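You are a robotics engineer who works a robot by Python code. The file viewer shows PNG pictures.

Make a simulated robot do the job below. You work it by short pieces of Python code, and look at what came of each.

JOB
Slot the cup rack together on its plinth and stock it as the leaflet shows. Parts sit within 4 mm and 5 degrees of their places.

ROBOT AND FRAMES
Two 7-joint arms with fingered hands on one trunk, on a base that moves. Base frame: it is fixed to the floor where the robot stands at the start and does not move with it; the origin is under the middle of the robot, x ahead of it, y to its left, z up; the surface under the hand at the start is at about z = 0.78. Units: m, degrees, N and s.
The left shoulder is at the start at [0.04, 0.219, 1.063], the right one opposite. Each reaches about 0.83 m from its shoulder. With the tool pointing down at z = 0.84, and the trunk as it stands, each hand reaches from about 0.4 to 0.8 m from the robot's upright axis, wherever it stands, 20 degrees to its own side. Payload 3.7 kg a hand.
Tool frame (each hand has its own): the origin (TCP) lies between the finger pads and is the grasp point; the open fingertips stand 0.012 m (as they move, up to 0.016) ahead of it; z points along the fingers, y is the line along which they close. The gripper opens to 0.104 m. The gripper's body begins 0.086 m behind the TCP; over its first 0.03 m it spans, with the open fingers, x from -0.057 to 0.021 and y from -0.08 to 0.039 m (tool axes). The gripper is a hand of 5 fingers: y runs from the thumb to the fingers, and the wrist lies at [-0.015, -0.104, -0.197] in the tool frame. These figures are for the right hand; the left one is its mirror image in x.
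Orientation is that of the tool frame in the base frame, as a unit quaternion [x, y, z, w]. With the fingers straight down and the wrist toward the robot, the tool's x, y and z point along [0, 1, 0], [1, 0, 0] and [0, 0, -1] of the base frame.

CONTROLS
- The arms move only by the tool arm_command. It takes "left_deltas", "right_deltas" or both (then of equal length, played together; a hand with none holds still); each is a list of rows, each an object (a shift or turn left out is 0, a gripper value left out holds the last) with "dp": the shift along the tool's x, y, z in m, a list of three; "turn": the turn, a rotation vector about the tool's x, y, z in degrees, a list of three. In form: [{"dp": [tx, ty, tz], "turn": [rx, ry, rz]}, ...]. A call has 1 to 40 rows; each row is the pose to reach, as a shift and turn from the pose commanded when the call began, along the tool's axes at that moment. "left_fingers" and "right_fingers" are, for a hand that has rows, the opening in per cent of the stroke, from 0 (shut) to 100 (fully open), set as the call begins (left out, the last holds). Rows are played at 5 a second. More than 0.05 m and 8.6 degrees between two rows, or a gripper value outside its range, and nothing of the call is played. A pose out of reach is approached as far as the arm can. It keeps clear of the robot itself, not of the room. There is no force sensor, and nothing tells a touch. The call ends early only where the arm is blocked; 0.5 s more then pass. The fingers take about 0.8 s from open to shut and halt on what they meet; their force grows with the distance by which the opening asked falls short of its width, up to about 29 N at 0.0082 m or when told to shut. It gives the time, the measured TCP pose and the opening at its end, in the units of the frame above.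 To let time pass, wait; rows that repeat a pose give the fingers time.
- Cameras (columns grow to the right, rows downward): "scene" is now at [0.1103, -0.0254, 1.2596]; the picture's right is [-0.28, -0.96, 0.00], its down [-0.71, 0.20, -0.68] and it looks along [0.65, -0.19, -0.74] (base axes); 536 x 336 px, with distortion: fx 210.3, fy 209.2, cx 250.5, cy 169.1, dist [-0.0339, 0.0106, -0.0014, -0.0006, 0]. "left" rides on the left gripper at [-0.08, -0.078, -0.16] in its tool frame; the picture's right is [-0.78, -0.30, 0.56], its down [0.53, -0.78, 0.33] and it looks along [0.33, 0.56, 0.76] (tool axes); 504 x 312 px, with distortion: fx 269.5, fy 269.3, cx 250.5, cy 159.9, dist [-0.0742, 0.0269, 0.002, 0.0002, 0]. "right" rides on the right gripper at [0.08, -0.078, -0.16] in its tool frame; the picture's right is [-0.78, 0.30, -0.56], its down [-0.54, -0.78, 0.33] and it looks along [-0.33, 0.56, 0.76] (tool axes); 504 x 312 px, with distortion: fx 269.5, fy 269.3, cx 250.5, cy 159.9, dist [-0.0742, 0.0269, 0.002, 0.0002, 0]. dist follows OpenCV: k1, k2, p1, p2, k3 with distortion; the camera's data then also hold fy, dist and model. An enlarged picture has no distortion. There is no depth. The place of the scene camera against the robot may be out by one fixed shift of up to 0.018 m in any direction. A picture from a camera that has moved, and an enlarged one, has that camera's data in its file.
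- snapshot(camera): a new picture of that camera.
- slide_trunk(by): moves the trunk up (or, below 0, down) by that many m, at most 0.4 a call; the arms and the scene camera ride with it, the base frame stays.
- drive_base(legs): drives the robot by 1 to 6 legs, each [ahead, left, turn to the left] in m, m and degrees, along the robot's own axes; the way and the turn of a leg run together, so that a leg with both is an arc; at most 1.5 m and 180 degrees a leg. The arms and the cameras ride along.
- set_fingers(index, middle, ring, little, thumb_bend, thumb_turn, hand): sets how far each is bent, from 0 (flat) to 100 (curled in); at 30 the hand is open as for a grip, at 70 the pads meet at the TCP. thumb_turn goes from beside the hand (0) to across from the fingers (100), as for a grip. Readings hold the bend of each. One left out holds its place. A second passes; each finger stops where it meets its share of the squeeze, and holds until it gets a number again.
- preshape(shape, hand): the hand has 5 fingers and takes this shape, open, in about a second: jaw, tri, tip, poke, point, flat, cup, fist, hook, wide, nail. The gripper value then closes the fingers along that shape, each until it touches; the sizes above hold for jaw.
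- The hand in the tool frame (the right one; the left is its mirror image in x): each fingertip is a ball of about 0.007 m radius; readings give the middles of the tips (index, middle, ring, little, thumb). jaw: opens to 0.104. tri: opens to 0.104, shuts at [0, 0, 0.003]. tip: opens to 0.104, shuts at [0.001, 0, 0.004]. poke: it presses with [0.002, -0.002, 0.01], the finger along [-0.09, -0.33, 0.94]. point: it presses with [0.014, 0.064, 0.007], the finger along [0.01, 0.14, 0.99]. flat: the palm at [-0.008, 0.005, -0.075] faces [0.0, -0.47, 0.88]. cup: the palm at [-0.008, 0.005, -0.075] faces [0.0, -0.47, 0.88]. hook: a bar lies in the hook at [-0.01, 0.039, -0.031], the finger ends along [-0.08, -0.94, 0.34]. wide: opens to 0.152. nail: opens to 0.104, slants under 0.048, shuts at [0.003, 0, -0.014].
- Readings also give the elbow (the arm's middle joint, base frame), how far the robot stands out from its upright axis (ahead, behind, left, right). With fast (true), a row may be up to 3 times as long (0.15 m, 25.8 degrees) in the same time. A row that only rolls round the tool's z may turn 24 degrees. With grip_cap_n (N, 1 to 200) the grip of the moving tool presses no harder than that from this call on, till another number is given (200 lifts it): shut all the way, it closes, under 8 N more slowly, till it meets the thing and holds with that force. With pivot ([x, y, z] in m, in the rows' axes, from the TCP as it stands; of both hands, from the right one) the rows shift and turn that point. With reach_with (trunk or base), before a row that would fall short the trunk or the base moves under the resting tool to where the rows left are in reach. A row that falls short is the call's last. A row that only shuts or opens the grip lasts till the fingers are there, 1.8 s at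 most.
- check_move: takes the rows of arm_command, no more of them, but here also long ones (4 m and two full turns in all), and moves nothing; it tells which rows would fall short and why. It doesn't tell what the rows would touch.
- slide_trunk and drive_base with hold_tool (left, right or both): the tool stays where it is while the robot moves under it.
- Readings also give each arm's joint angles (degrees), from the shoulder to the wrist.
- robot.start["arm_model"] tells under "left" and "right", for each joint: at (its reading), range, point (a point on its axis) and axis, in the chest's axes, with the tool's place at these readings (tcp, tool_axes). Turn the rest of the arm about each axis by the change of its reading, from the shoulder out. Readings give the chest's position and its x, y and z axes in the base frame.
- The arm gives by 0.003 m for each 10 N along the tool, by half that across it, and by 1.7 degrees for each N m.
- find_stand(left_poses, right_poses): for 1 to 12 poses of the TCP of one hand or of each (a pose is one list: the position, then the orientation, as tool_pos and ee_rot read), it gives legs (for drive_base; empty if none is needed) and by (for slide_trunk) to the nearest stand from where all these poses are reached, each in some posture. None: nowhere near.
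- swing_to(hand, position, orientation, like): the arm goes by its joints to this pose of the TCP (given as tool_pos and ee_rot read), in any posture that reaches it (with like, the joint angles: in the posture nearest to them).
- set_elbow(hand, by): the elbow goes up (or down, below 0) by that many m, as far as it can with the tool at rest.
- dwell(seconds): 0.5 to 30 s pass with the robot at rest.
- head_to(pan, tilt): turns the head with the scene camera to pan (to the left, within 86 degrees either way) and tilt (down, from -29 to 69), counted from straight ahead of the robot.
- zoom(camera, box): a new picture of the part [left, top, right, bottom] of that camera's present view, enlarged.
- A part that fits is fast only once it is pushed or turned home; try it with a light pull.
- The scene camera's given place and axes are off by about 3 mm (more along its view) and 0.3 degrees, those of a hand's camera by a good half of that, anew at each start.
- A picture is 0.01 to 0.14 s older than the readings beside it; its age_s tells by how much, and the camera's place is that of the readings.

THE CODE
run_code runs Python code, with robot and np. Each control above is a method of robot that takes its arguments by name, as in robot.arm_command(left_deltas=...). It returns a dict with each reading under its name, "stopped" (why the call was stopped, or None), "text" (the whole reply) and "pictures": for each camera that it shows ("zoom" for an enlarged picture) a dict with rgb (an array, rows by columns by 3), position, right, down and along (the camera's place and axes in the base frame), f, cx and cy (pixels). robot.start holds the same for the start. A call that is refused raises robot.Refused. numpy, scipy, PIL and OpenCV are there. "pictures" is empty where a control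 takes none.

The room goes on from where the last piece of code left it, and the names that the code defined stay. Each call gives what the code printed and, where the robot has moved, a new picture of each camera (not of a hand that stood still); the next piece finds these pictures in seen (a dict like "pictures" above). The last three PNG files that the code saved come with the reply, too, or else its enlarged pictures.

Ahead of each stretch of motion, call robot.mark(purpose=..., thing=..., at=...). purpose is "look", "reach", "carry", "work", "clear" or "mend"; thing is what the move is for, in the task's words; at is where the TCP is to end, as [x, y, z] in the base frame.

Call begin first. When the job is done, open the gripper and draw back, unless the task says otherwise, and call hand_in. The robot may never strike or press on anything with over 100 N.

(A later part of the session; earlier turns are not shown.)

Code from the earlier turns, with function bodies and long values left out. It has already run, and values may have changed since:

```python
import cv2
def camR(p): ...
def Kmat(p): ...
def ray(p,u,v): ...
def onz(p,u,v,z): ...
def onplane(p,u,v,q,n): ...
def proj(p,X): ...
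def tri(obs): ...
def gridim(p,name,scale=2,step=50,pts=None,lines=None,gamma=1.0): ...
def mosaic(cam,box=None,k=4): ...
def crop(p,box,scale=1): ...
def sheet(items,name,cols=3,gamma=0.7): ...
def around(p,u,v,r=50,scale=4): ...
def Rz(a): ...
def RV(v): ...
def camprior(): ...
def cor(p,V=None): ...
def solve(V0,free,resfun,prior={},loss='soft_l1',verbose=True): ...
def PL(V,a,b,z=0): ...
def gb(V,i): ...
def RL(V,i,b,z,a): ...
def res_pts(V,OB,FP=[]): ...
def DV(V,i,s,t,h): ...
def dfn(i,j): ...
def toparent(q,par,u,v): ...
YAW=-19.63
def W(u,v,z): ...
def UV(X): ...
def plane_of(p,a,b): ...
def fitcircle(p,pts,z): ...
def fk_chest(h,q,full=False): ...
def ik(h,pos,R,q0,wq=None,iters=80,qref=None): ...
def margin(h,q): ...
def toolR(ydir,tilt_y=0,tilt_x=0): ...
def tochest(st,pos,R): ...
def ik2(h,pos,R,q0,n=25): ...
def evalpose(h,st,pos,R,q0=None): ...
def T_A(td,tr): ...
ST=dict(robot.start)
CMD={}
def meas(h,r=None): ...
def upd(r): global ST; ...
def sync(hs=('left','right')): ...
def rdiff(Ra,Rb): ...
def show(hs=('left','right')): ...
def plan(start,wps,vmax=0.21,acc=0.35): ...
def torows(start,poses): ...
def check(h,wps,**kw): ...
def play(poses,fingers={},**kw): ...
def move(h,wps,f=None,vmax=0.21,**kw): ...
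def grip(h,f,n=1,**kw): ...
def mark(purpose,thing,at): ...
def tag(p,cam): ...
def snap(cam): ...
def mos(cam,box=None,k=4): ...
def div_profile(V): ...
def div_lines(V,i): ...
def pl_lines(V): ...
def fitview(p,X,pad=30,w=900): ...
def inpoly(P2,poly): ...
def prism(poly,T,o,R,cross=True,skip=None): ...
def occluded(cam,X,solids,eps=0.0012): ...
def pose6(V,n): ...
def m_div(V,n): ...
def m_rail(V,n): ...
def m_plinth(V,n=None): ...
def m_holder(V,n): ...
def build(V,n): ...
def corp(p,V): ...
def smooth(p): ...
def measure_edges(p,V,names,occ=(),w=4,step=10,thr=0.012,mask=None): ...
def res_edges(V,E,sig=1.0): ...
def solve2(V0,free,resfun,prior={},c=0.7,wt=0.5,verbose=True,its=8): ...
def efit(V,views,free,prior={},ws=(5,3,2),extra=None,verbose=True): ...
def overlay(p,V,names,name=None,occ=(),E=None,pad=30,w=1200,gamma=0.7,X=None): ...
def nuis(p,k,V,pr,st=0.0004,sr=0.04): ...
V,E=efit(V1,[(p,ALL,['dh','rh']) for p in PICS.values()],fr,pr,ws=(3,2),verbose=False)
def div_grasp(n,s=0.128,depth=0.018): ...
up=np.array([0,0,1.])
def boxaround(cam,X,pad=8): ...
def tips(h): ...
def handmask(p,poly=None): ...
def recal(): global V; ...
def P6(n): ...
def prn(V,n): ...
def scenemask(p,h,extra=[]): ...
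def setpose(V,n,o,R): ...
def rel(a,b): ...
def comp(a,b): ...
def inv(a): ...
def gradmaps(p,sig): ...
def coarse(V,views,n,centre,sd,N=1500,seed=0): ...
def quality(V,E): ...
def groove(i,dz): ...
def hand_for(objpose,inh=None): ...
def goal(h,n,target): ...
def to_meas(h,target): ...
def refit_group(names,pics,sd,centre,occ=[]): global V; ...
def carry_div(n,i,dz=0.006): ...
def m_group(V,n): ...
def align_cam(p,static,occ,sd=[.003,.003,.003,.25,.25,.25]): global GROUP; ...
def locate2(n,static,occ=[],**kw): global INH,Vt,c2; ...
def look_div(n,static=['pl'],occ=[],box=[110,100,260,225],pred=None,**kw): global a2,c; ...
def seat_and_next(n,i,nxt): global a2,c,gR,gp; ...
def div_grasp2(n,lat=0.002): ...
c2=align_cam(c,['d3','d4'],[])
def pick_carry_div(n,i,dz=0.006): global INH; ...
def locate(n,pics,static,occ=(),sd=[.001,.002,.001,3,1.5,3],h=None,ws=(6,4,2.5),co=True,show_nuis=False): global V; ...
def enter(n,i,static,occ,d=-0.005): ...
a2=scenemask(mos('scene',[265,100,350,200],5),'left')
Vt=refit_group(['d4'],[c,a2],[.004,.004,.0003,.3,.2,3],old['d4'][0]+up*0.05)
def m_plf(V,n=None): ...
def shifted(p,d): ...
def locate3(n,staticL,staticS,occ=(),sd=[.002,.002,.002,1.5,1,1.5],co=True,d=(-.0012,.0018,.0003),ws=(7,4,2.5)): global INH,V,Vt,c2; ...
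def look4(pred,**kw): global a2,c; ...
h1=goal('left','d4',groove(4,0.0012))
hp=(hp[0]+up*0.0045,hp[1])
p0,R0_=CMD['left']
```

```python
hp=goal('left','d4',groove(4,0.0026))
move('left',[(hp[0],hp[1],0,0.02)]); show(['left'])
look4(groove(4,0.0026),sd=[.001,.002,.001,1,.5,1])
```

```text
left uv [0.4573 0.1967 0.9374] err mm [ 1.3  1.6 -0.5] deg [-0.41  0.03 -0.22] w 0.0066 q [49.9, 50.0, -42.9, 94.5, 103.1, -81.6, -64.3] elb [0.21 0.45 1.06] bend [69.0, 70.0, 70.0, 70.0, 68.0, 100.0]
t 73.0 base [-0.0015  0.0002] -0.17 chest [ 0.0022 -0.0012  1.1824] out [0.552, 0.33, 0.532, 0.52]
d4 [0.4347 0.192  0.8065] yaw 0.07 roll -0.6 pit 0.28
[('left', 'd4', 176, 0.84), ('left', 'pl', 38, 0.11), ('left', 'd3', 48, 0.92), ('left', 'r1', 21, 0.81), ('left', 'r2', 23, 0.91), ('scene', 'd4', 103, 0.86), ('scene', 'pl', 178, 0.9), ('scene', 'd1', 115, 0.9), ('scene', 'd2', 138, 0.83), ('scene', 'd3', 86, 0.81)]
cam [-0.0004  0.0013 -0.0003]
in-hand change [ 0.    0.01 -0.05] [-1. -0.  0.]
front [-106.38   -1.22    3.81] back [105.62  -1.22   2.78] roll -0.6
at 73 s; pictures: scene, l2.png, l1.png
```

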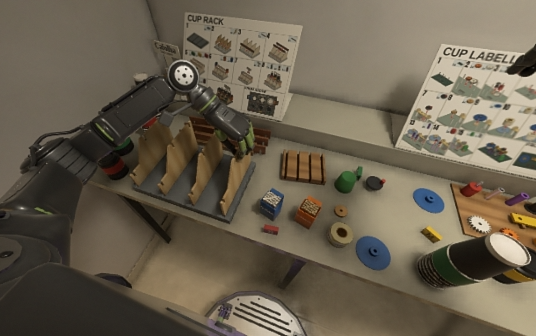

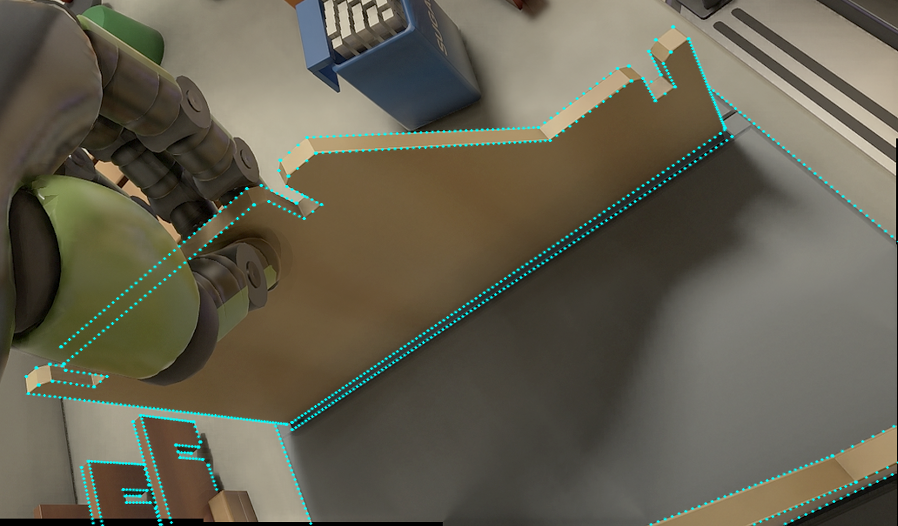

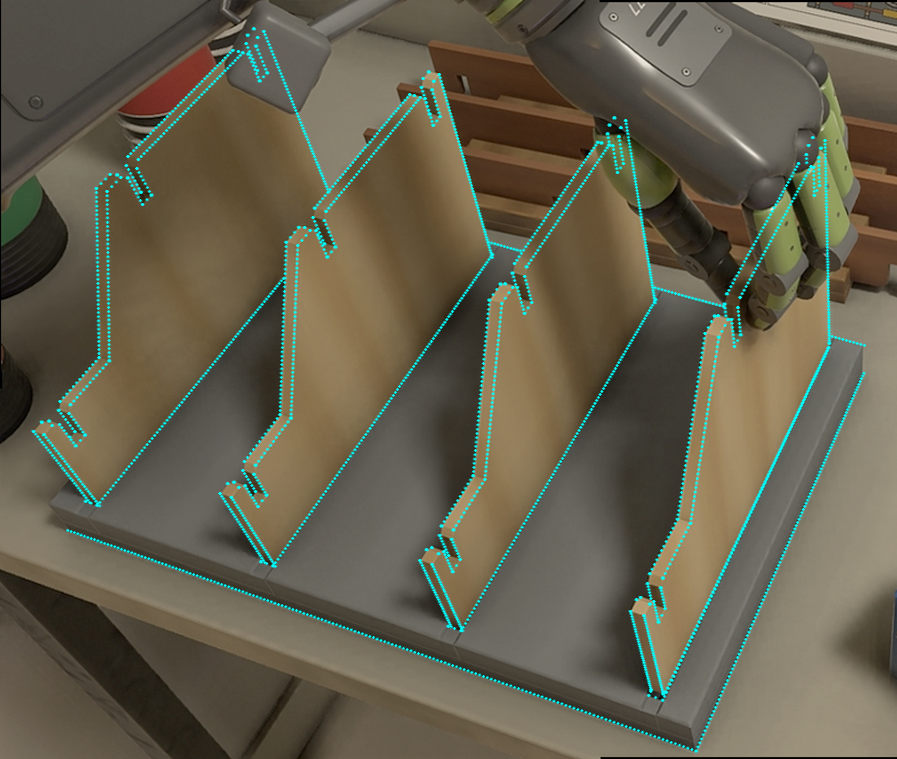

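```python
o,R=groove(4,0)
def patch(p,Vv,X,names,occ=[],r=0.012):
    Xs=X+np.array([[1,1,1],[-1,-1,-1],[1,-1,0],[-1,1,0]])*r*0.7
    v=fitview(corp(p,Vv),Xs,2,400)
    return [dict(rgb=(255*(v['rgb']/255.)**0.5).astype(np.uint8)),overlay(p,Vv,names,None,occ,pad=2,w=400,gamma=0.5,X=Xs)]
sheet(patch(c2,Vt,o+R@[-.104,0,0],['d4','pl'])+patch(c2,Vt,o+R@[.104,0,0],['d4','pl'])+patch(a2,Vt,o+R@[-.104,0,0],['d4','pl'])+patch(a2,Vt,o+R@[.104,0,0],['d4','pl']),'l0.png',cols=4,gamma=1)
```

```text
at 73 s; pictures: l0.png
```

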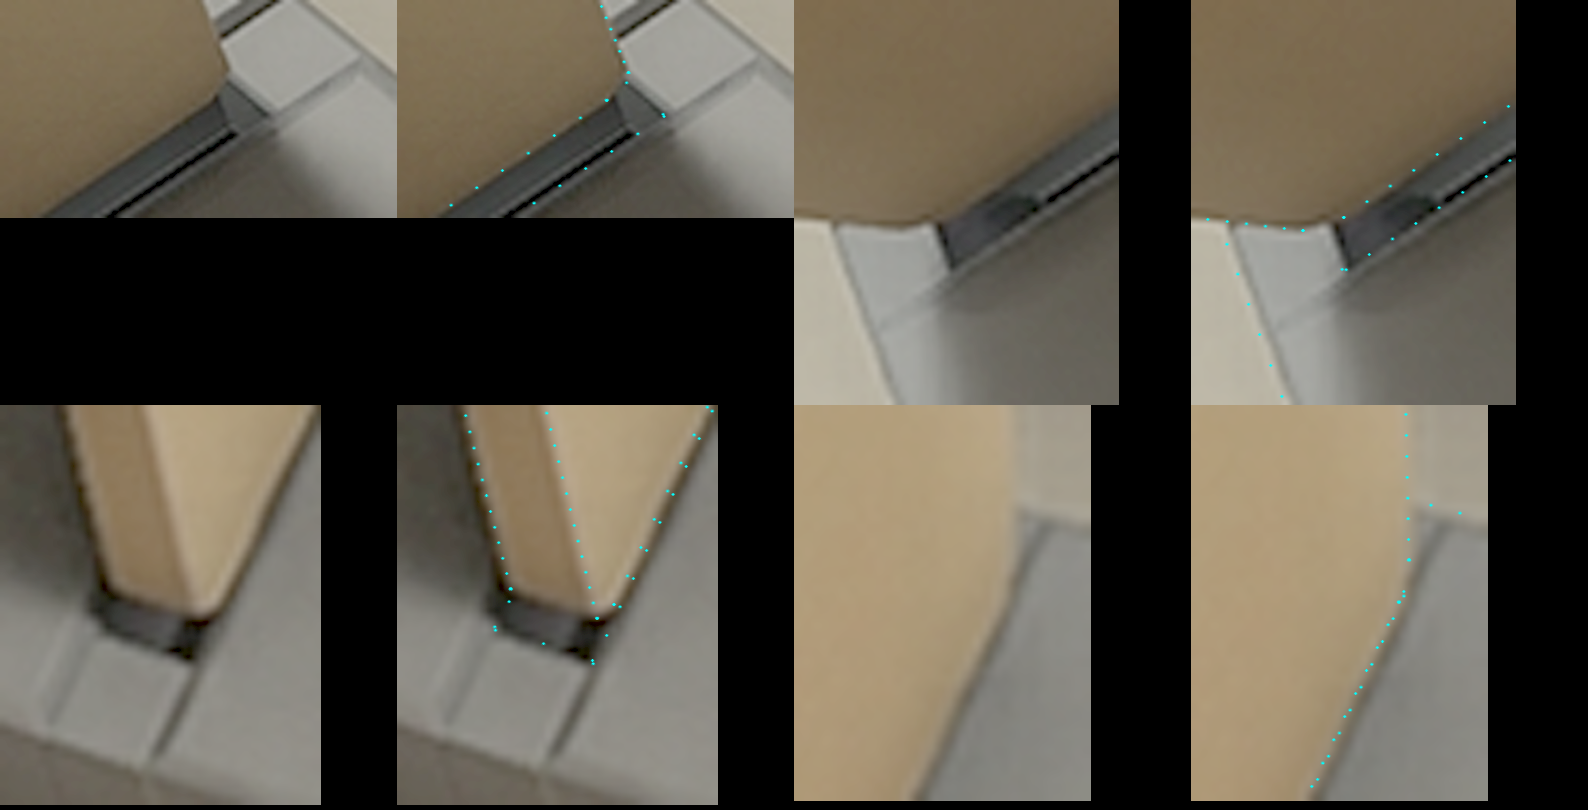

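```python
p0,R0_=CMD['left']
wps=[(p0+W(0.0006,0.0013,-0.0012),None,0.0003,0.008),(p0+W(0.0006,0.0017,-0.0035),None,0.0005,0.006),(p0+W(0.0006,0.0013,-0.007),None,0,0.01)]
mark('work','divider',wps[-1][0]); move('left',wps); show(['left'])
look4(groove(4,-0.002),sd=[.001,.002,.003,1,.7,1])
```

```text
left uv [0.4573 0.1959 0.9313] err mm [ 0.6 -0.5  0.4] deg [-0.41  0.03 -0.22] w 0.0065 q [49.2, 49.9, -43.0, 94.1, 102.8, -81.2, -65.1] elb [0.21 0.45 1.05] bend [70.0, 70.0, 70.0, 70.0, 68.0, 100.0]
t 74.5 base [-0.0015  0.0002] -0.17 chest [ 0.0022 -0.0011  1.1824] out [0.552, 0.33, 0.531, 0.52]
d4 [0.4339 0.1933 0.8012] yaw 0.06 roll -0.5 pit 0.53
[('left', 'd4', 180, 0.78), ('left', 'pl', 36, 1.0), ('left', 'd3', 52, 0.88), ('left', 'r1', 21, 0.9), ('left', 'r2', 23, 0.91), ('scene', 'd4', 103, 0.76), ('scene', 'pl', 178, 0.93), ('scene', 'd1', 120, 0.88), ('scene', 'd2', 138, 0.86), ('scene', 'd3', 87, 0.77)]
cam [-0.0003  0.0015  0.0003]
in-hand change [ 0.07 -0.26 -0.02] [-0.9 -1.8 -1.1]
front [-107.17    0.04   -0.98] back [104.82   0.01  -2.93] roll -0.5
at 75 s; pictures: scene, left, l2.png, l1.png
```

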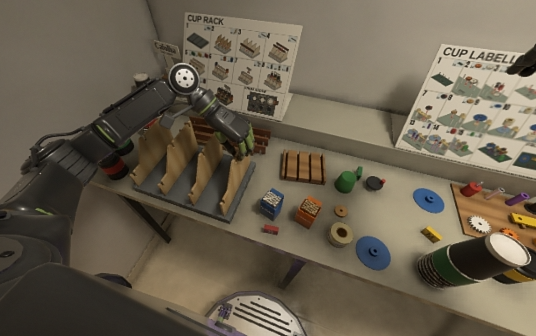

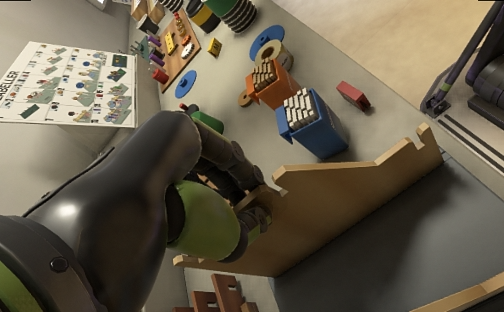

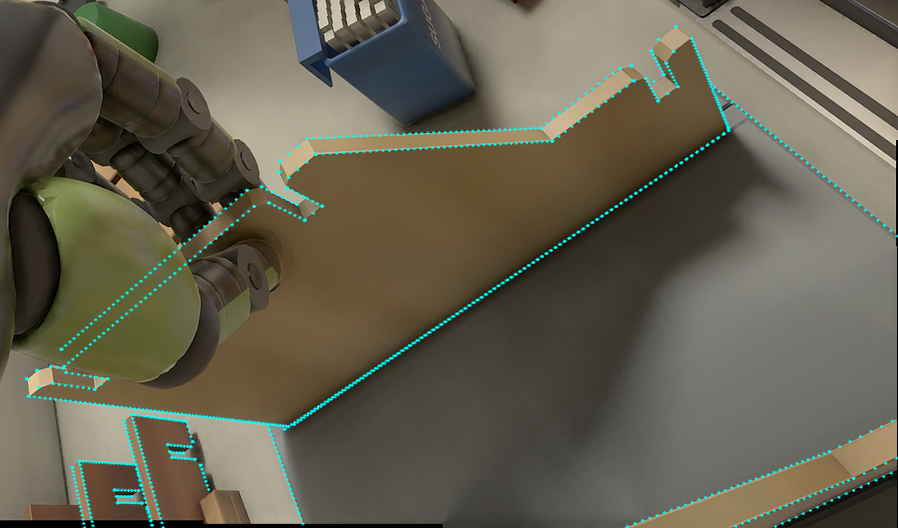

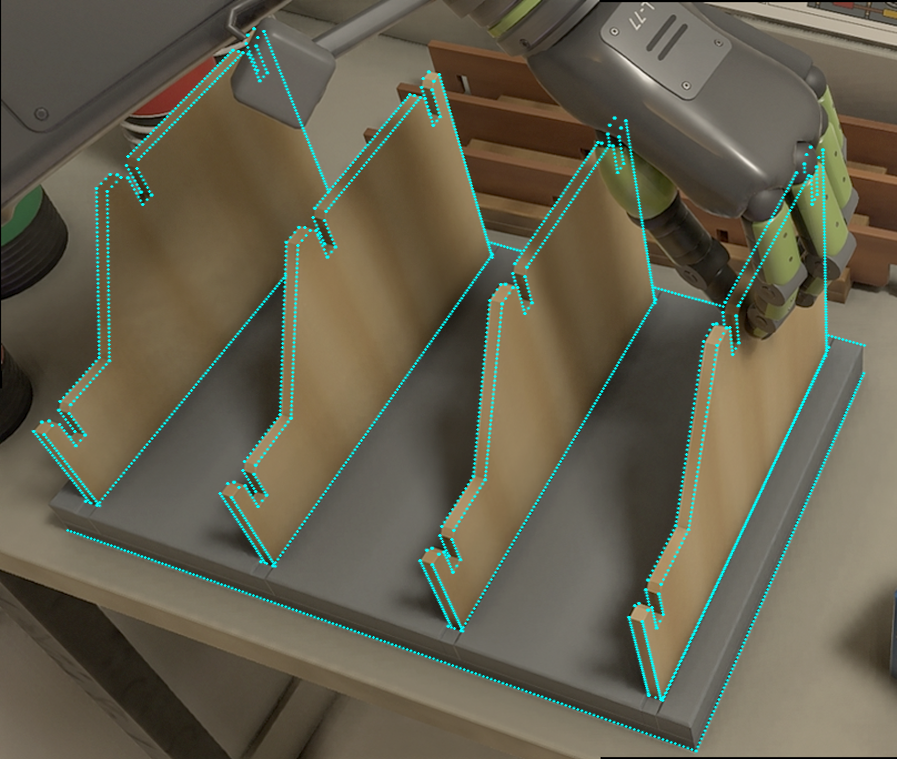

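```python
g1=groove(4,-0.004); g2=groove(4,-0.0158)
h1=goal('left','d4',(g1[0]+W(0.0004,0,0),g1[1])); hp=goal('left','d4',(g2[0]+W(0.0002,0,0),g2[1]))
mark('work','divider',hp[0]); move('left',[(h1[0],h1[1],0.001,0.012),(hp[0],hp[1],0,0.02)]); show(['left'])
look4(groove(4,-0.0135),sd=[.001,.001,.003,1,.7,.5])
```

```text
left uv [0.4564 0.1965 0.92  ] err mm [-0.4  1.3  2.8] deg [-0.35 -0.29 -0.17] w 0.0065 q [48.0, 49.9, -43.3, 94.3, 101.4, -79.9, -66.1] elb [0.21 0.45 1.05] bend [70.0, 70.0, 70.0, 70.0, 68.0, 100.0]
t 75.9 base [-0.0015  0.0002] -0.17 chest [0.0015 0.0001 1.1826] out [0.551, 0.33, 0.531, 0.52]
d4 [0.435  0.1935 0.7889] yaw 0.12 roll -0.29 pit -0.05
[('left', 'd4', 143, 0.76), ('left', 'pl', 37, 1.0), ('left', 'd3', 52, 0.87), ('left', 'r1', 19, 0.89), ('left', 'r2', 19, 0.89), ('scene', 'd4', 67, 0.76), ('scene', 'pl', 177, 0.86), ('scene', 'd1', 125, 0.82), ('scene', 'd2', 130, 0.83), ('scene', 'd3', 86, 0.8)]
cam [-0.0001  0.0007  0.0014]
in-hand change [-0.38 -0.23 -0.05] [0.2 1.6 0.9]
front [-106.03    0.14  -14.37] back [105.97   0.34 -14.17] roll -0.29
at 76 s; pictures: scene, left, l2.png, l1.png
```

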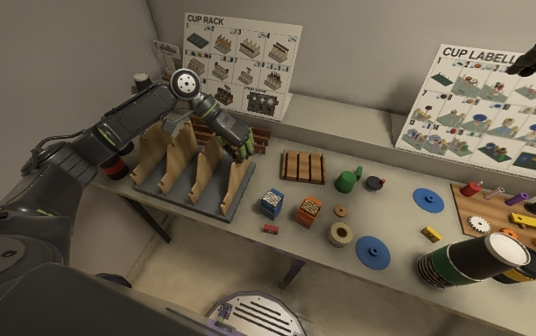

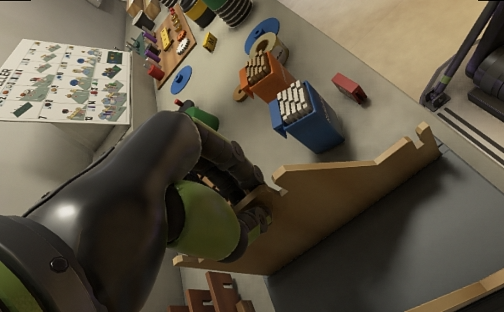

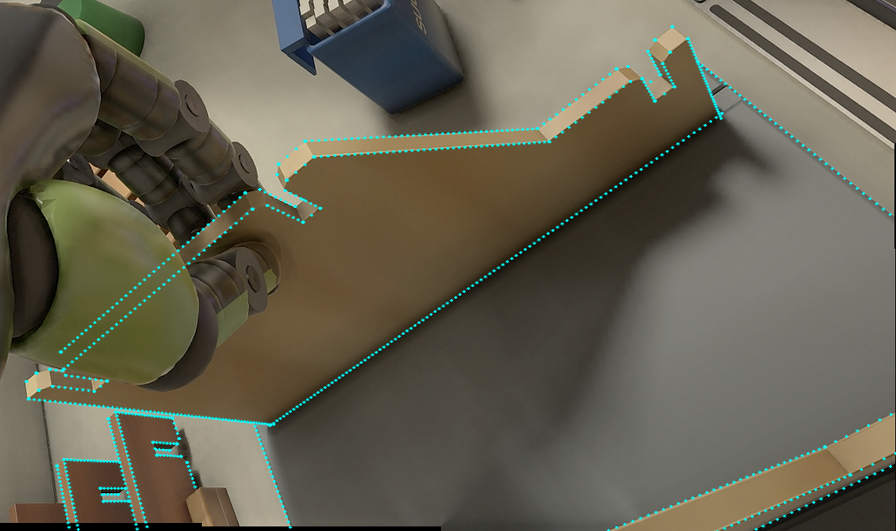

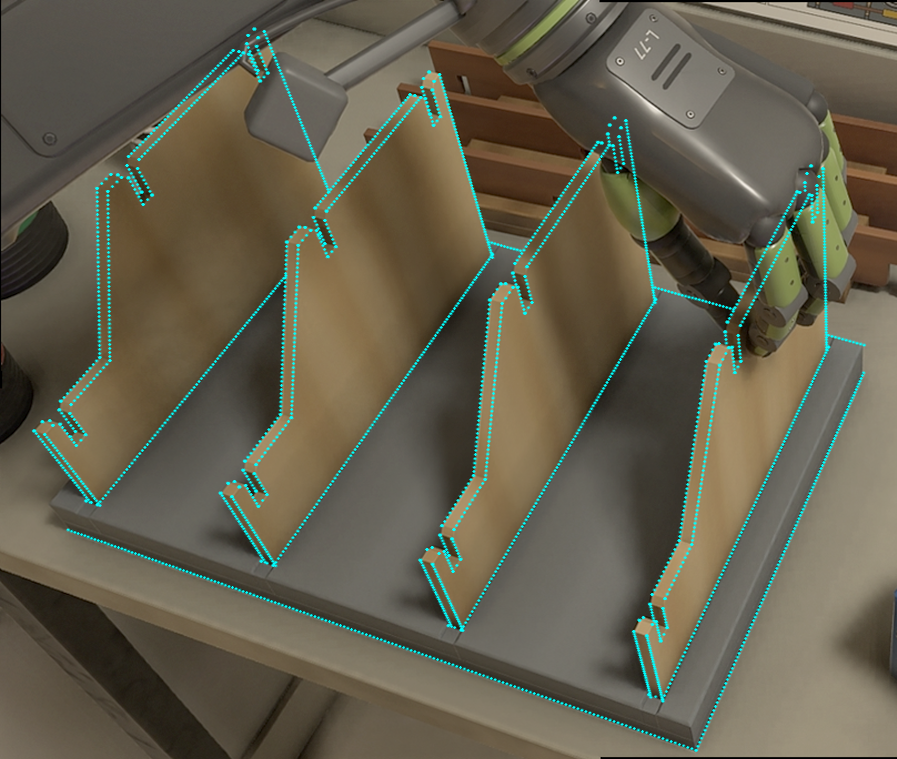

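```python
setpose(V,'d4',*groove(4,-0.0146))
def rail_grasp(n,depth=0.011,yaw=-9,roll=3,tilt=3):
    o,R=pose6(V,n); gR=toolR(V[n+'yaw']-90-YAW+yaw,-tilt,0)@RV([-roll,0,0])
    return o+R@np.array([0.003,0.0015,-depth]),gR
gp,gR=rail_grasp('r1'); print(UV(gp),(gR.T@Rz(YAW)).round(3),'wrist',UV(gp+gR@[.015,-.104,-.197]),'cam',UV(gp+gR@[-.08,-.078,-.16]))
for x in(-.021,.057):
    for y,z in [(-.08,-.086),(-.08,-.116)]: print(UV(gp+gR@[x,y,z]))
```

```text
[0.5974 0.3284 0.8148] [[ 0.083  0.995 -0.052]
 [ 0.995 -0.081  0.052]
 [ 0.048 -0.056 -0.997]] wrist [0.4857 0.3628 1.0051] cam [0.5055 0.2641 0.9745]
[0.5119 0.3188 0.8975]
[0.5105 0.3205 0.9274]
[0.5184 0.3964 0.8934]
[0.517  0.3981 0.9233]
at 76 s; pictures: none, as the robot has not moved
```

```python
def rail_grasp(n,depth=0.011,yaw=-8,roll=1,tilt=3,dx=0.002):
    o,R=pose6(V,n); gR=toolR(V[n+'yaw']-90-YAW+yaw,tilt,0)@RV([-roll,0,0])
    return o+R@np.array([dx,0.0015,-depth]),gR
gp,gR=rail_grasp('r1'); print(UV(gp),'wrist',UV(gp+gR@[.015,-.104,-.197]),'cam',UV(gp+gR@[-.08,-.078,-.16]))
print([UV(gp+gR@[x,y,z]).round(3) for x in(-.021,.057) for y,z in [(-.08,-.086),(-.08,-.116)]], UV(groove(2,0)[0]),UV(groove(3,0)[0]))
p0,R0_=CMD['left']
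wps=[(p0+up*0.065,None,0.025,0.12),(gp+up*0.165,gR,0.035),(gp+up*0.075,gR,0,0.1)]
r=check('left',wps)
assert 'every row is in reach' in r['text']
mark('clear','divider',p0+up*0.05); grip('left',20)
mark('reach','rail',gp+up*0.075); move('left',wps); show(['left'])
c=handmask(mos('left',[150,0,504,312],3)); a2=scenemask(mos('scene',[125,70,290,225],5),'left')
overlay(c,V,['r1','r2','r3','d3','d4'],'l2.png',['rh'],w=900);gridim(cor(a2),'l1.png',1,gamma=0.7)
```

```text
[0.5975 0.3274 0.8148] wrist [0.4906 0.3393 1.0105] cam [0.5111 0.2447 0.969 ]
[array([0.514, 0.307, 0.898]), array([0.514, 0.306, 0.928]), array([0.52 , 0.385, 0.902]), array([0.519, 0.384, 0.932])] [0.4348 0.3937 0.8032] [0.4349 0.2935 0.8032]
22 every row is in reach
left fingertips at the last pose, as now bent (base frame): [[0.679, 0.098, 0.886], [0.686, 0.115, 0.888], [0.691, 0.13, 0.891], [0.697, 0.143, 0.904], [0.668, 0.11, 0.888]]
left uv [0.5984 0.328  0.8887] err mm [ 0.9  0.6 -1.1] deg [-0.39 -0.   -0.07] w 0.0194 q [51.1, 49.8, -48.6, 85.9, 47.9, -62.8, 24.1] elb [0.22 0.45 1.06] bend [62.0, 62.0, 62.0, 62.0, 62.0, 100.0]
t 81.8 base [-0.0015  0.0002] -0.17 chest [0.0034 0.0007 1.1826] out [0.653, 0.329, 0.528, 0.52]
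at 82 s; pictures: scene, left, l2.png, l1.png
```

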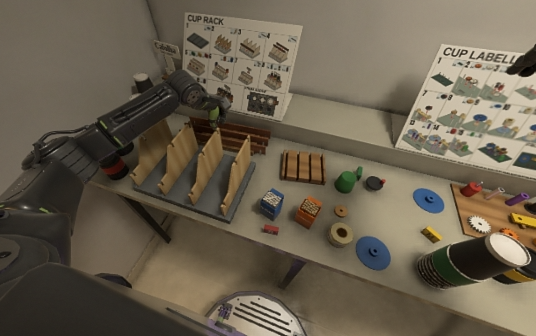

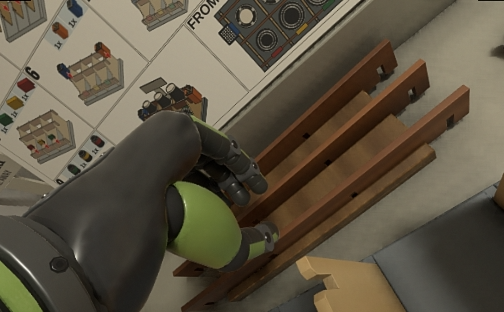

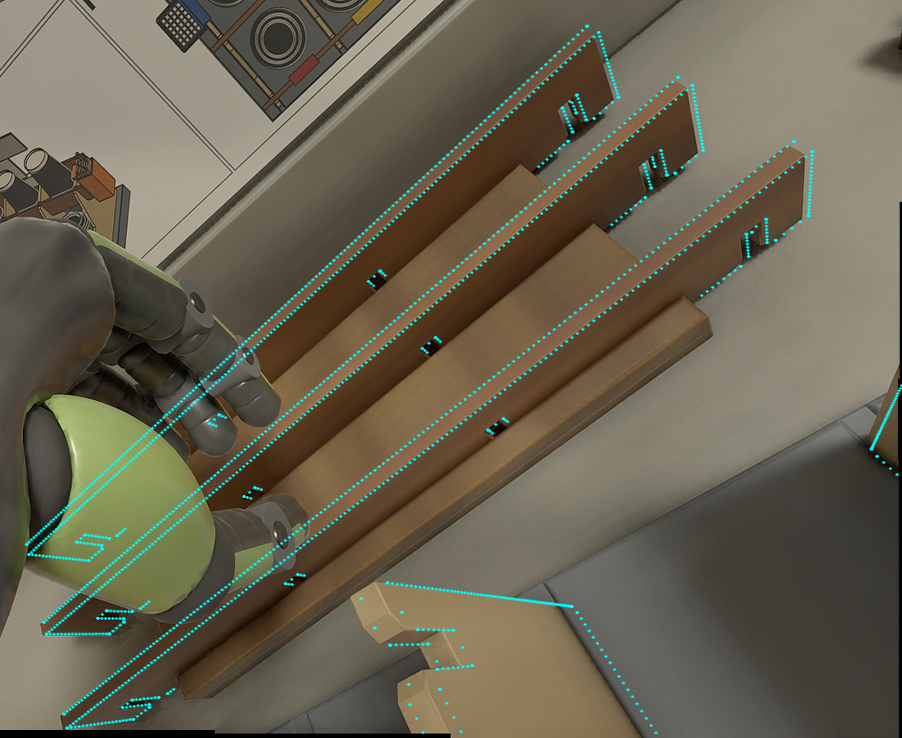

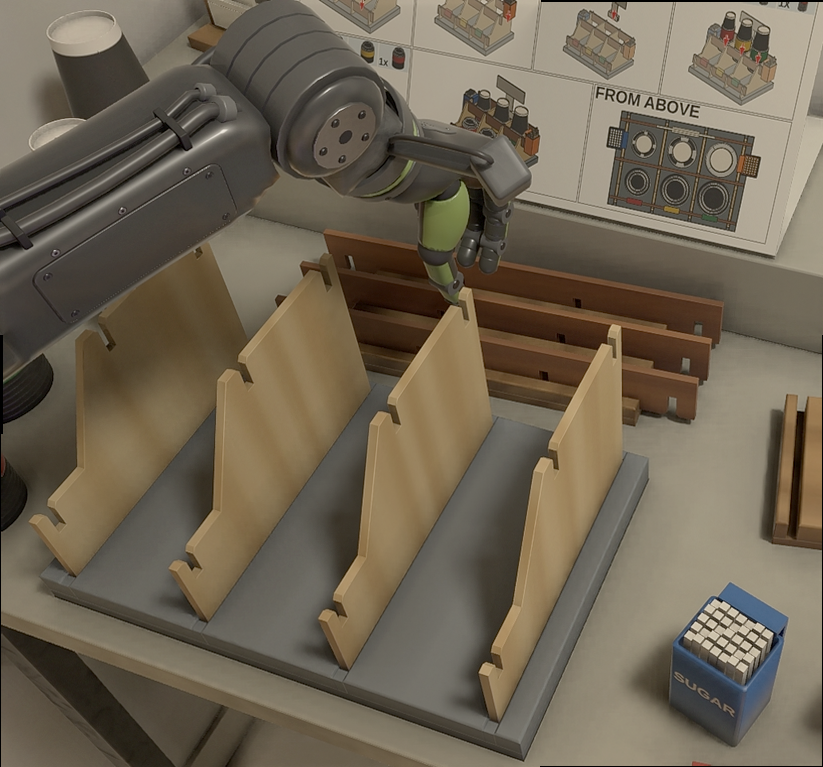

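```python
c2=align_cam(c,['r1','r2','r3','d3'],['rh'],sd=[.002,.002,.002,.15,.15,.15])
d=np.array(c2['position'])-cor(c)['position']
hp=to_meas('left',(gp-d*[1,1,0.5],gR)); mark('reach','rail',gp)
move('left',[(hp[0],hp[1],0,0.06)],f=12); show(['left'])
grip('left',0); show(['left']); print(ST['left_fingertips'])
c=handmask(mos('left',[150,0,504,312],3)); a2=scenemask(mos('scene',[125,90,290,225],5),'left')
overlay(shifted(c,UV(d)),V,['r1','r2','r3','d3','d4'],'l2.png',['rh'],w=900);overlay(a2,V,['d1','d2','d3','d4','r1'],'l1.png',['rh','pl'],w=900);
```

```text
cam shift [-0.0012 -0.0016 -0.0006] [-0.02 -0.18  0.01]
left uv [0.5986 0.3304 0.8158] err mm [ 0.9  1.9 -0.4] deg [ 0.08 -0.21 -0.24] w 0.0127 q [45.6, 47.1, -51.5, 79.7, 43.2, -53.0, 24.8] elb [0.21 0.44 1.03] bend [65.0, 65.0, 65.0, 65.0, 65.0, 100.0]
t 83.9 base [-0.0015  0.0002] -0.17 chest [0.0032 0.0007 1.1838] out [0.65, 0.328, 0.517, 0.521]
left uv [0.5989 0.3303 0.8158] err mm [ 1.2  1.8 -0.4] deg [ 0.08 -0.21 -0.24] w 0.0022 q [45.6, 47.1, -51.5, 79.7, 43.2, -53.0, 24.8] elb [0.21 0.44 1.03] bend [69.0, 70.0, 71.0, 71.0, 68.0, 100.0]
t 84.8 base [-0.0015  0.0002] -0.17 chest [0.0035 0.0007 1.1838] out [0.645, 0.328, 0.516, 0.521]
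[[-0.0066, 0.007, 0.0034], [0.01, 0.0057, 0.0043], [0.028, 0.0044, 0.0023], [0.0439, 0.004, -0.0122], [-0.0007, -0.0087, 0.0024]]
at 85 s; pictures: scene, left, l2.png, l1.png
```

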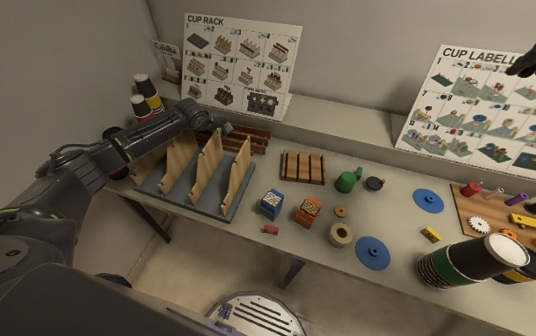

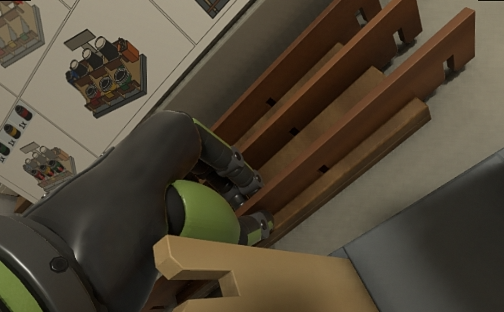

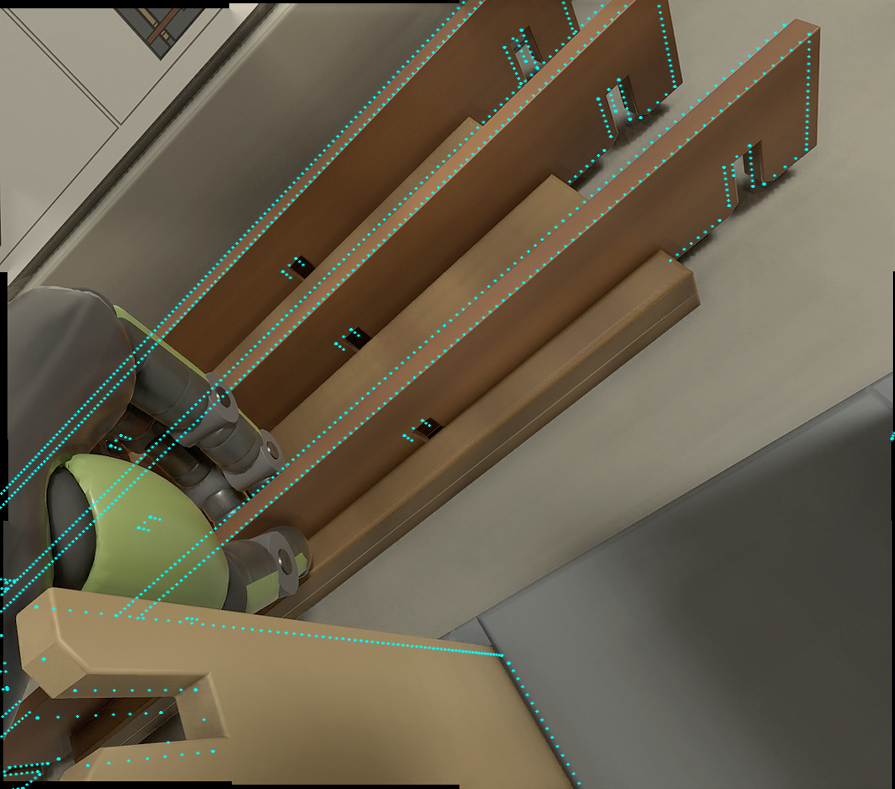

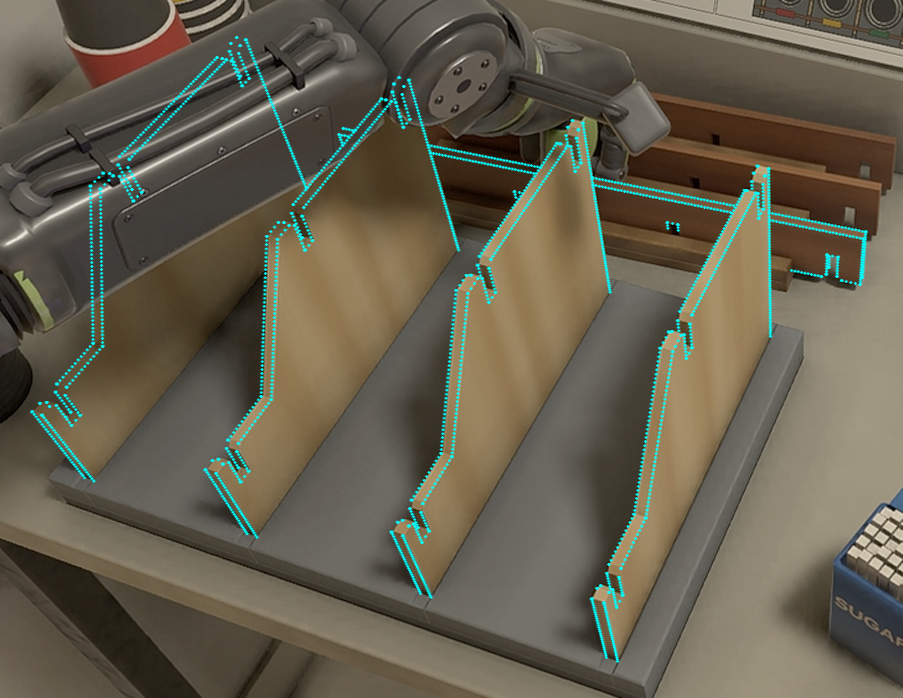

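```python
def armmask(p,h,r=0.06):
    q=cor(p); P_,R=meas(h); sx=1 if h=='left' else -1
    wr=P_+R@[sx*.015,-.104,-.197]; el=np.array(ST[h+'_elbow']); cam=P_+R@[-sx*.08,-.078,-.16]
    sph=np.array([[np.cos(a)*np.cos(b),np.sin(a)*np.cos(b),np.sin(b)] for a in np.linspace(0,6.28,12) for b in (-1,-.5,0,.5,1)])
    out=[]
    for A,B,rr in [(wr,el,r),(wr,cam,0.028),(el,np.array(ST['chest position'])+Rz(ST['robot x, y, heading'][2])@[.04,sx*.219,0],0.075)]:
        X=np.concatenate([t*A+(1-t)*B+sph*rr for t in np.linspace(0,1,6)]); X=X[(X-q['position'])@q['along']>0.08]
        if len(X)>3: out.append(cv2.convexHull(proj(q,X).clip(-4000,4000).astype(np.float32))[:,0])
    return scenemask(p,h,out)
def fit_divs(p,extra=['pl'],occ=[],ws=(8,4,2.5),keep=False):
    global Vt
    Vt=dict(V);pr2={};f2=nuis(p,'t1',Vt,pr2,0.0006,0.06); ds=['d1','d2','d3','d4']
    for s in ds:
        f2+=P6(s); o=groove(int(s[1]),-0.0147)[0]; pr2.update({s+k:(o[i],0.0004) for i,k in enumerate('xyz')}); pr2.update({s+'yaw':(V['pyaw'],0.12),s+'roll':(0,1.5),s+'pit':(0,0.1)})
    Vt,E=efit(Vt,[(p,ds+extra,occ)],f2,pr2,ws=ws,verbose=False); print(quality(Vt,E))
    for s in ds:
        prn(Vt,s)
        if keep: setpose(V,s,*pose6(Vt,s))
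armmask(a2,'left'); fit_divs(a2)
q=crop(a2,[200,60,520,400],3); gridim(q,'l0.png',1,gamma=0.6)
```

```text
[('scene', 'd1', 15, 0.93), ('scene', 'd2', 59, 0.88), ('scene', 'd3', 84, 0.88), ('scene', 'd4', 113, 0.86), ('scene', 'pl', 174, 0.98)]
d1 [0.4349 0.4939 0.7885] yaw 0.07 roll 0.6 pit 0.01
d2 [0.4351 0.3936 0.7885] yaw 0.07 roll 0.39 pit 0.01
d3 [0.4352 0.2933 0.7885] yaw 0.1 roll 0.08 pit 0.01
d4 [0.4351 0.1932 0.7885] yaw 0.04 roll 0.04 pit 0.01
at 85 s; pictures: l0.png
```

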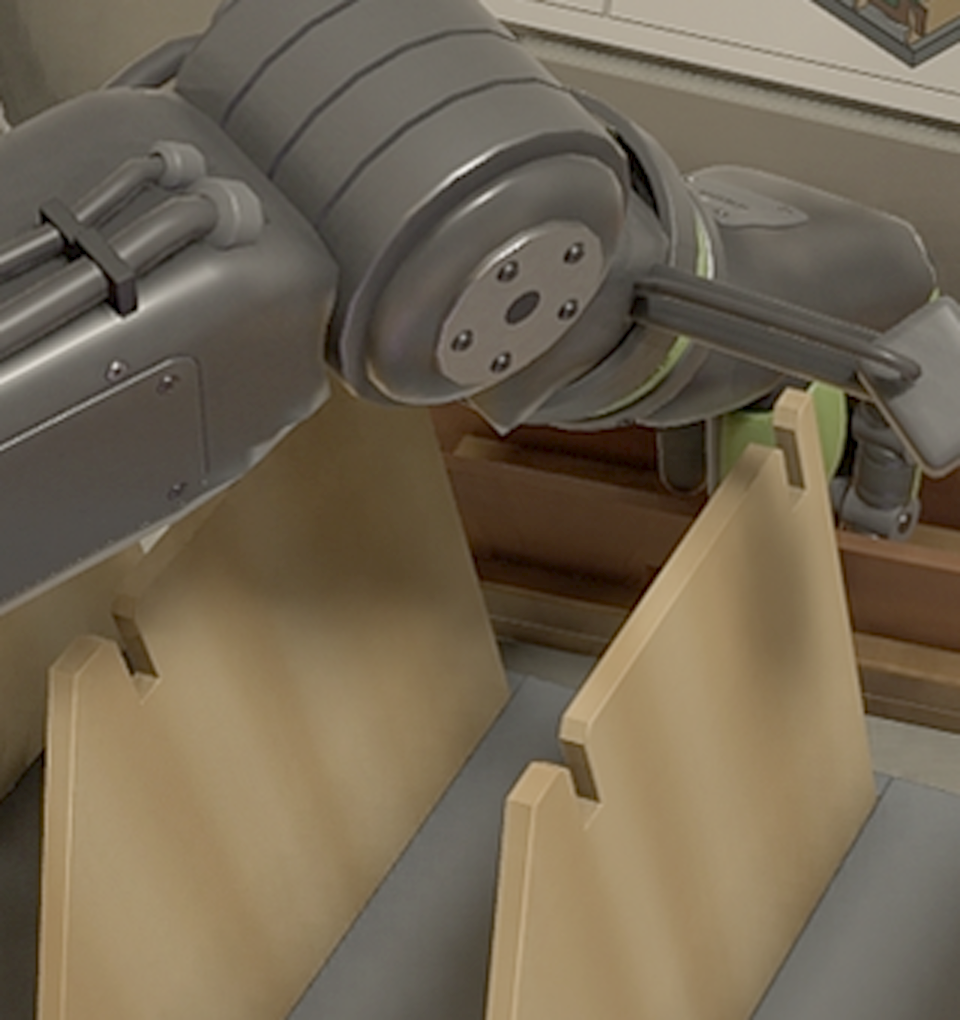

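```python
for i in range(1,5): setpose(V,f'd{i}',*groove(i,-0.0147))
def railpose(k,dz):
    "k=1 front, 2 middle, 3 back; dz: height of the rail over its seat"
    s=V['s%d'%k]-V['DL']/2; top=-0.0147+(V['Dlo'] if k==1 else V['DH'])
    return PL(V,s,0,top-V['Dd']+V['RH']-V['Rd']+dz),Rz(V['pyaw']+90)
print(V['Dd'],V['RH'],V['Rd'],UV(railpose(1,0)[0]),UV(railpose(2,0)[0]),UV(railpose(3,0)[0]))
INH=rel(meas('left'),pose6(V,'r1'))
hp=hand_for(railpose(1,0.050)); p0,R0_=CMD['left']; b=UV(hp[0]); a=UV(p0)
wps=[(W(a[0],a[1],0.90),None,0.02,0.1),(W(a[0]-0.005,a[1]+0.005,0.995),None,0.035),(W(0.385,b[1],0.99),hp[1],0.035),(W(b[0],b[1],0.94),hp[1],0.02),(hp[0],hp[1],0,0.08)]
r=check('left',wps); print(b)
```

```text
0.0198575623579132 0.039652484757482405 0.02001727224908908 [0.3408 0.3435 0.8598] [0.435  0.3436 0.9298] [0.5292 0.3437 0.9298]
18 every row is in reach
left fingertips at the last pose, as now bent (base frame): [[0.443, 0.206, 0.894], [0.45, 0.221, 0.895], [0.456, 0.237, 0.899], [0.462, 0.25, 0.913], [0.431, 0.217, 0.896]]
[0.341  0.3483 0.8998]
at 85 s; pictures: scene
```

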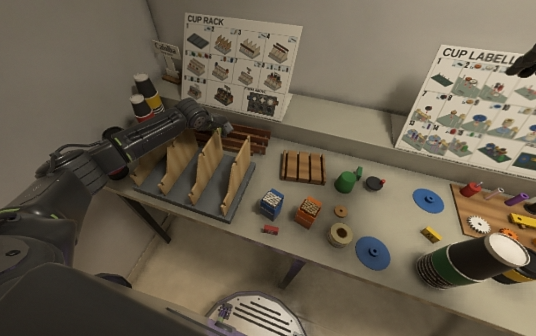

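```python
mark('carry','rail',W(a[0],a[1],0.95))
move('left',[(W(a[0],a[1],0.95),None,0,0.12)]); show(['left'])
def look_rail(n,staticL,staticS,occ=['rh'],pred=None,box=[110,70,290,240],**kw):
    global c,a2
    setpose(V,n,*(comp(meas('left'),INH) if pred is None else pred))
    c=handmask(mos('left',[100,0,504,312],3)); a2=armmask(mos('scene',box,5),'left')
    locate3(n,staticL,staticS,occ,**kw)
look_rail('r1',['r2','r3','d3','d4'],['pl','d2','d3','d4'],sd=[.001,.002,.002,2,5,3],d=(0,0,0))
```

```text
left uv [0.5986 0.3299 0.9501] err mm [0.9 1.4 0.1] deg [ 0.01 -0.31 -0.24] w 0.0003 q [56.7, 50.8, -46.7, 88.8, 50.6, -70.6, 23.2] elb [0.23 0.45 1.08] bend [68.0, 71.0, 71.0, 71.0, 68.0, 100.0]
t 86.8 base [-0.0015  0.0002] -0.17 chest [0.0034 0.0008 1.1838] out [0.644, 0.328, 0.533, 0.52]
r1 [0.6008 0.3239 0.9611] yaw 99.4 roll 4.1 pit -3.16
[('left', 'r1', 129, 0.89), ('left', 'r2', 45, 0.64), ('left', 'd3', 57, 0.84), ('left', 'd4', 14, 0.79), ('scene', 'r1', 89, 0.97), ('scene', 'pl', 176, 0.98), ('scene', 'd2', 123, 0.89), ('scene', 'd3', 117, 0.94), ('scene', 'd4', 114, 0.85)]
cam [ 0.0006 -0.001  -0.0001]
in-hand change [ 5.05  2.5  -4.84] [-1.   2.2 -1. ]
at 87 s; pictures: scene, left, l2.png, l1.png
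```

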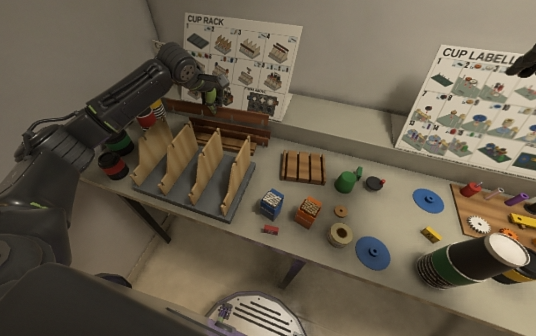

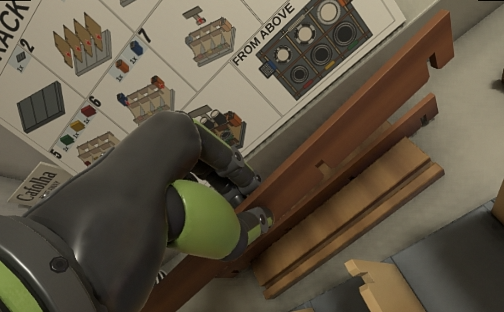

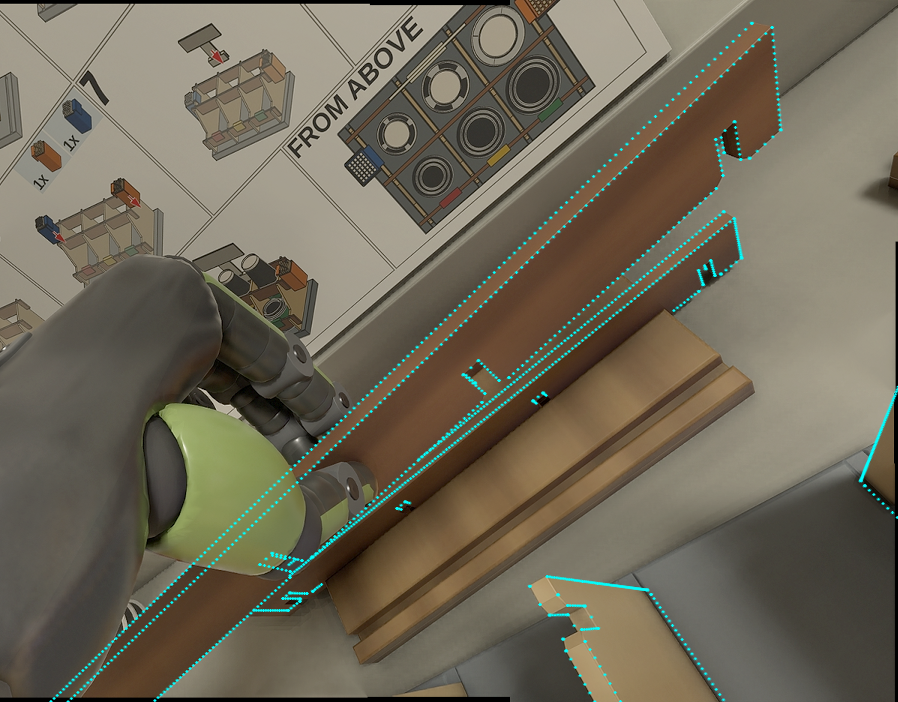

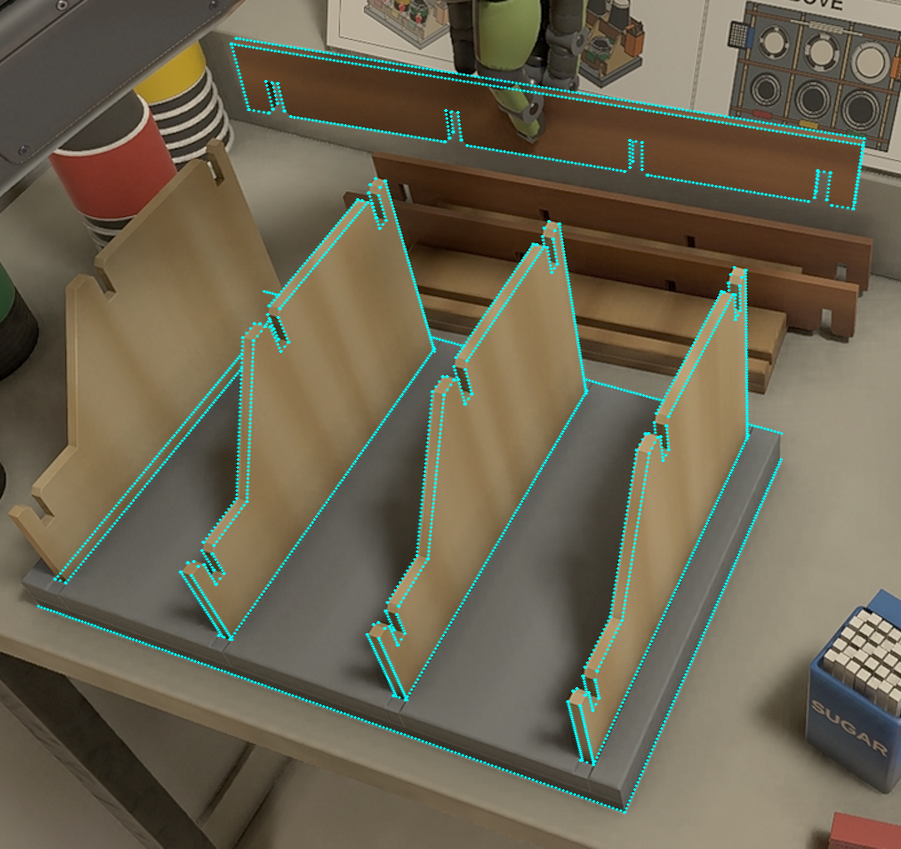

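```python
sync(['left']); hp=hand_for(railpose(1,0.054)); p0,R0_=CMD['left']; b=UV(hp[0]); a=UV(p0)
Rm=RV(rdiff(hp[1],R0_)*0.5)@R0_
wps=[(W(a[0]-0.005,a[1]+0.003,1.0),Rm,0.025),(W(0.385,b[1],0.995),hp[1],0.035),(W(b[0],b[1],0.945),hp[1],0.02),(hp[0],hp[1],0,0.08)]
r=check('left',wps); assert 'every row is in reach' in r['text']
mark('carry','rail',hp[0]); move('left',wps); show(['left'])
def rerr(n,k):
    o,R=rel((railpose(k,0)[0],Rz(V['pyaw'])),pose6(V,n)); print('left end',((o+R@[.15,0,-.04])*1000-[0,150,-40]).round(1),'right end',((o+R@[-.15,0,-.04])*1000-[0,-150,-40]).round(1),'roll',round(V[n+'roll'],2))
look_rail('r1',['pl','d3','d4'],['pl','d1','d2','d3','d4'],sd=[.002,.002,.002,2,3,2],d=(0,0,0),box=[100,100,270,240]); rerr('r1',1)
```

```text
13 every row is in reach
left fingertips at the last pose, as now bent (base frame): [[0.441, 0.204, 0.898], [0.447, 0.22, 0.9], [0.454, 0.236, 0.903], [0.461, 0.248, 0.916], [0.43, 0.217, 0.9]]
left uv [0.339  0.348  0.9014] err mm [-1.3 -1.1 -1. ] deg [0.04 0.19 0.22] w 0.0003 q [38.3, 104.6, -68.7, 137.2, 34.7, -28.5, 56.1] elb [0.01 0.53 1.23] bend [68.0, 71.0, 71.0, 71.0, 69.0, 100.0]
t 89.9 base [-0.0015  0.0002] -0.17 chest [0.001  0.0013 1.1777] out [0.552, 0.333, 0.6, 0.518]
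r1 [0.3403 0.3425 0.9131] yaw 88.47 roll 0.12 pit 0.14
[('left', 'r1', 134, 0.91), ('left', 'pl', 96, 0.98), ('left', 'd3', 174, 0.79), ('left', 'd4', 120, 0.75), ('scene', 'r1', 64, 0.98), ('scene', 'pl', 130, 0.95), ('scene', 'd1', 43, 0.93), ('scene', 'd2', 59, 0.97), ('scene', 'd3', 107, 0.87), ('scene', 'd4', 104, 0.89)]
cam [-0.0015 -0.0005 -0.0001]
in-hand change [-0.15 -0.34  1.78] [ 0.3  0.8 -0.2]
left end [ 3.6 -1.2 52.9] right end [-4.7 -1.  53.6] roll 0.12
at 90 s; pictures: scene, left, l2.png, l1.png
```

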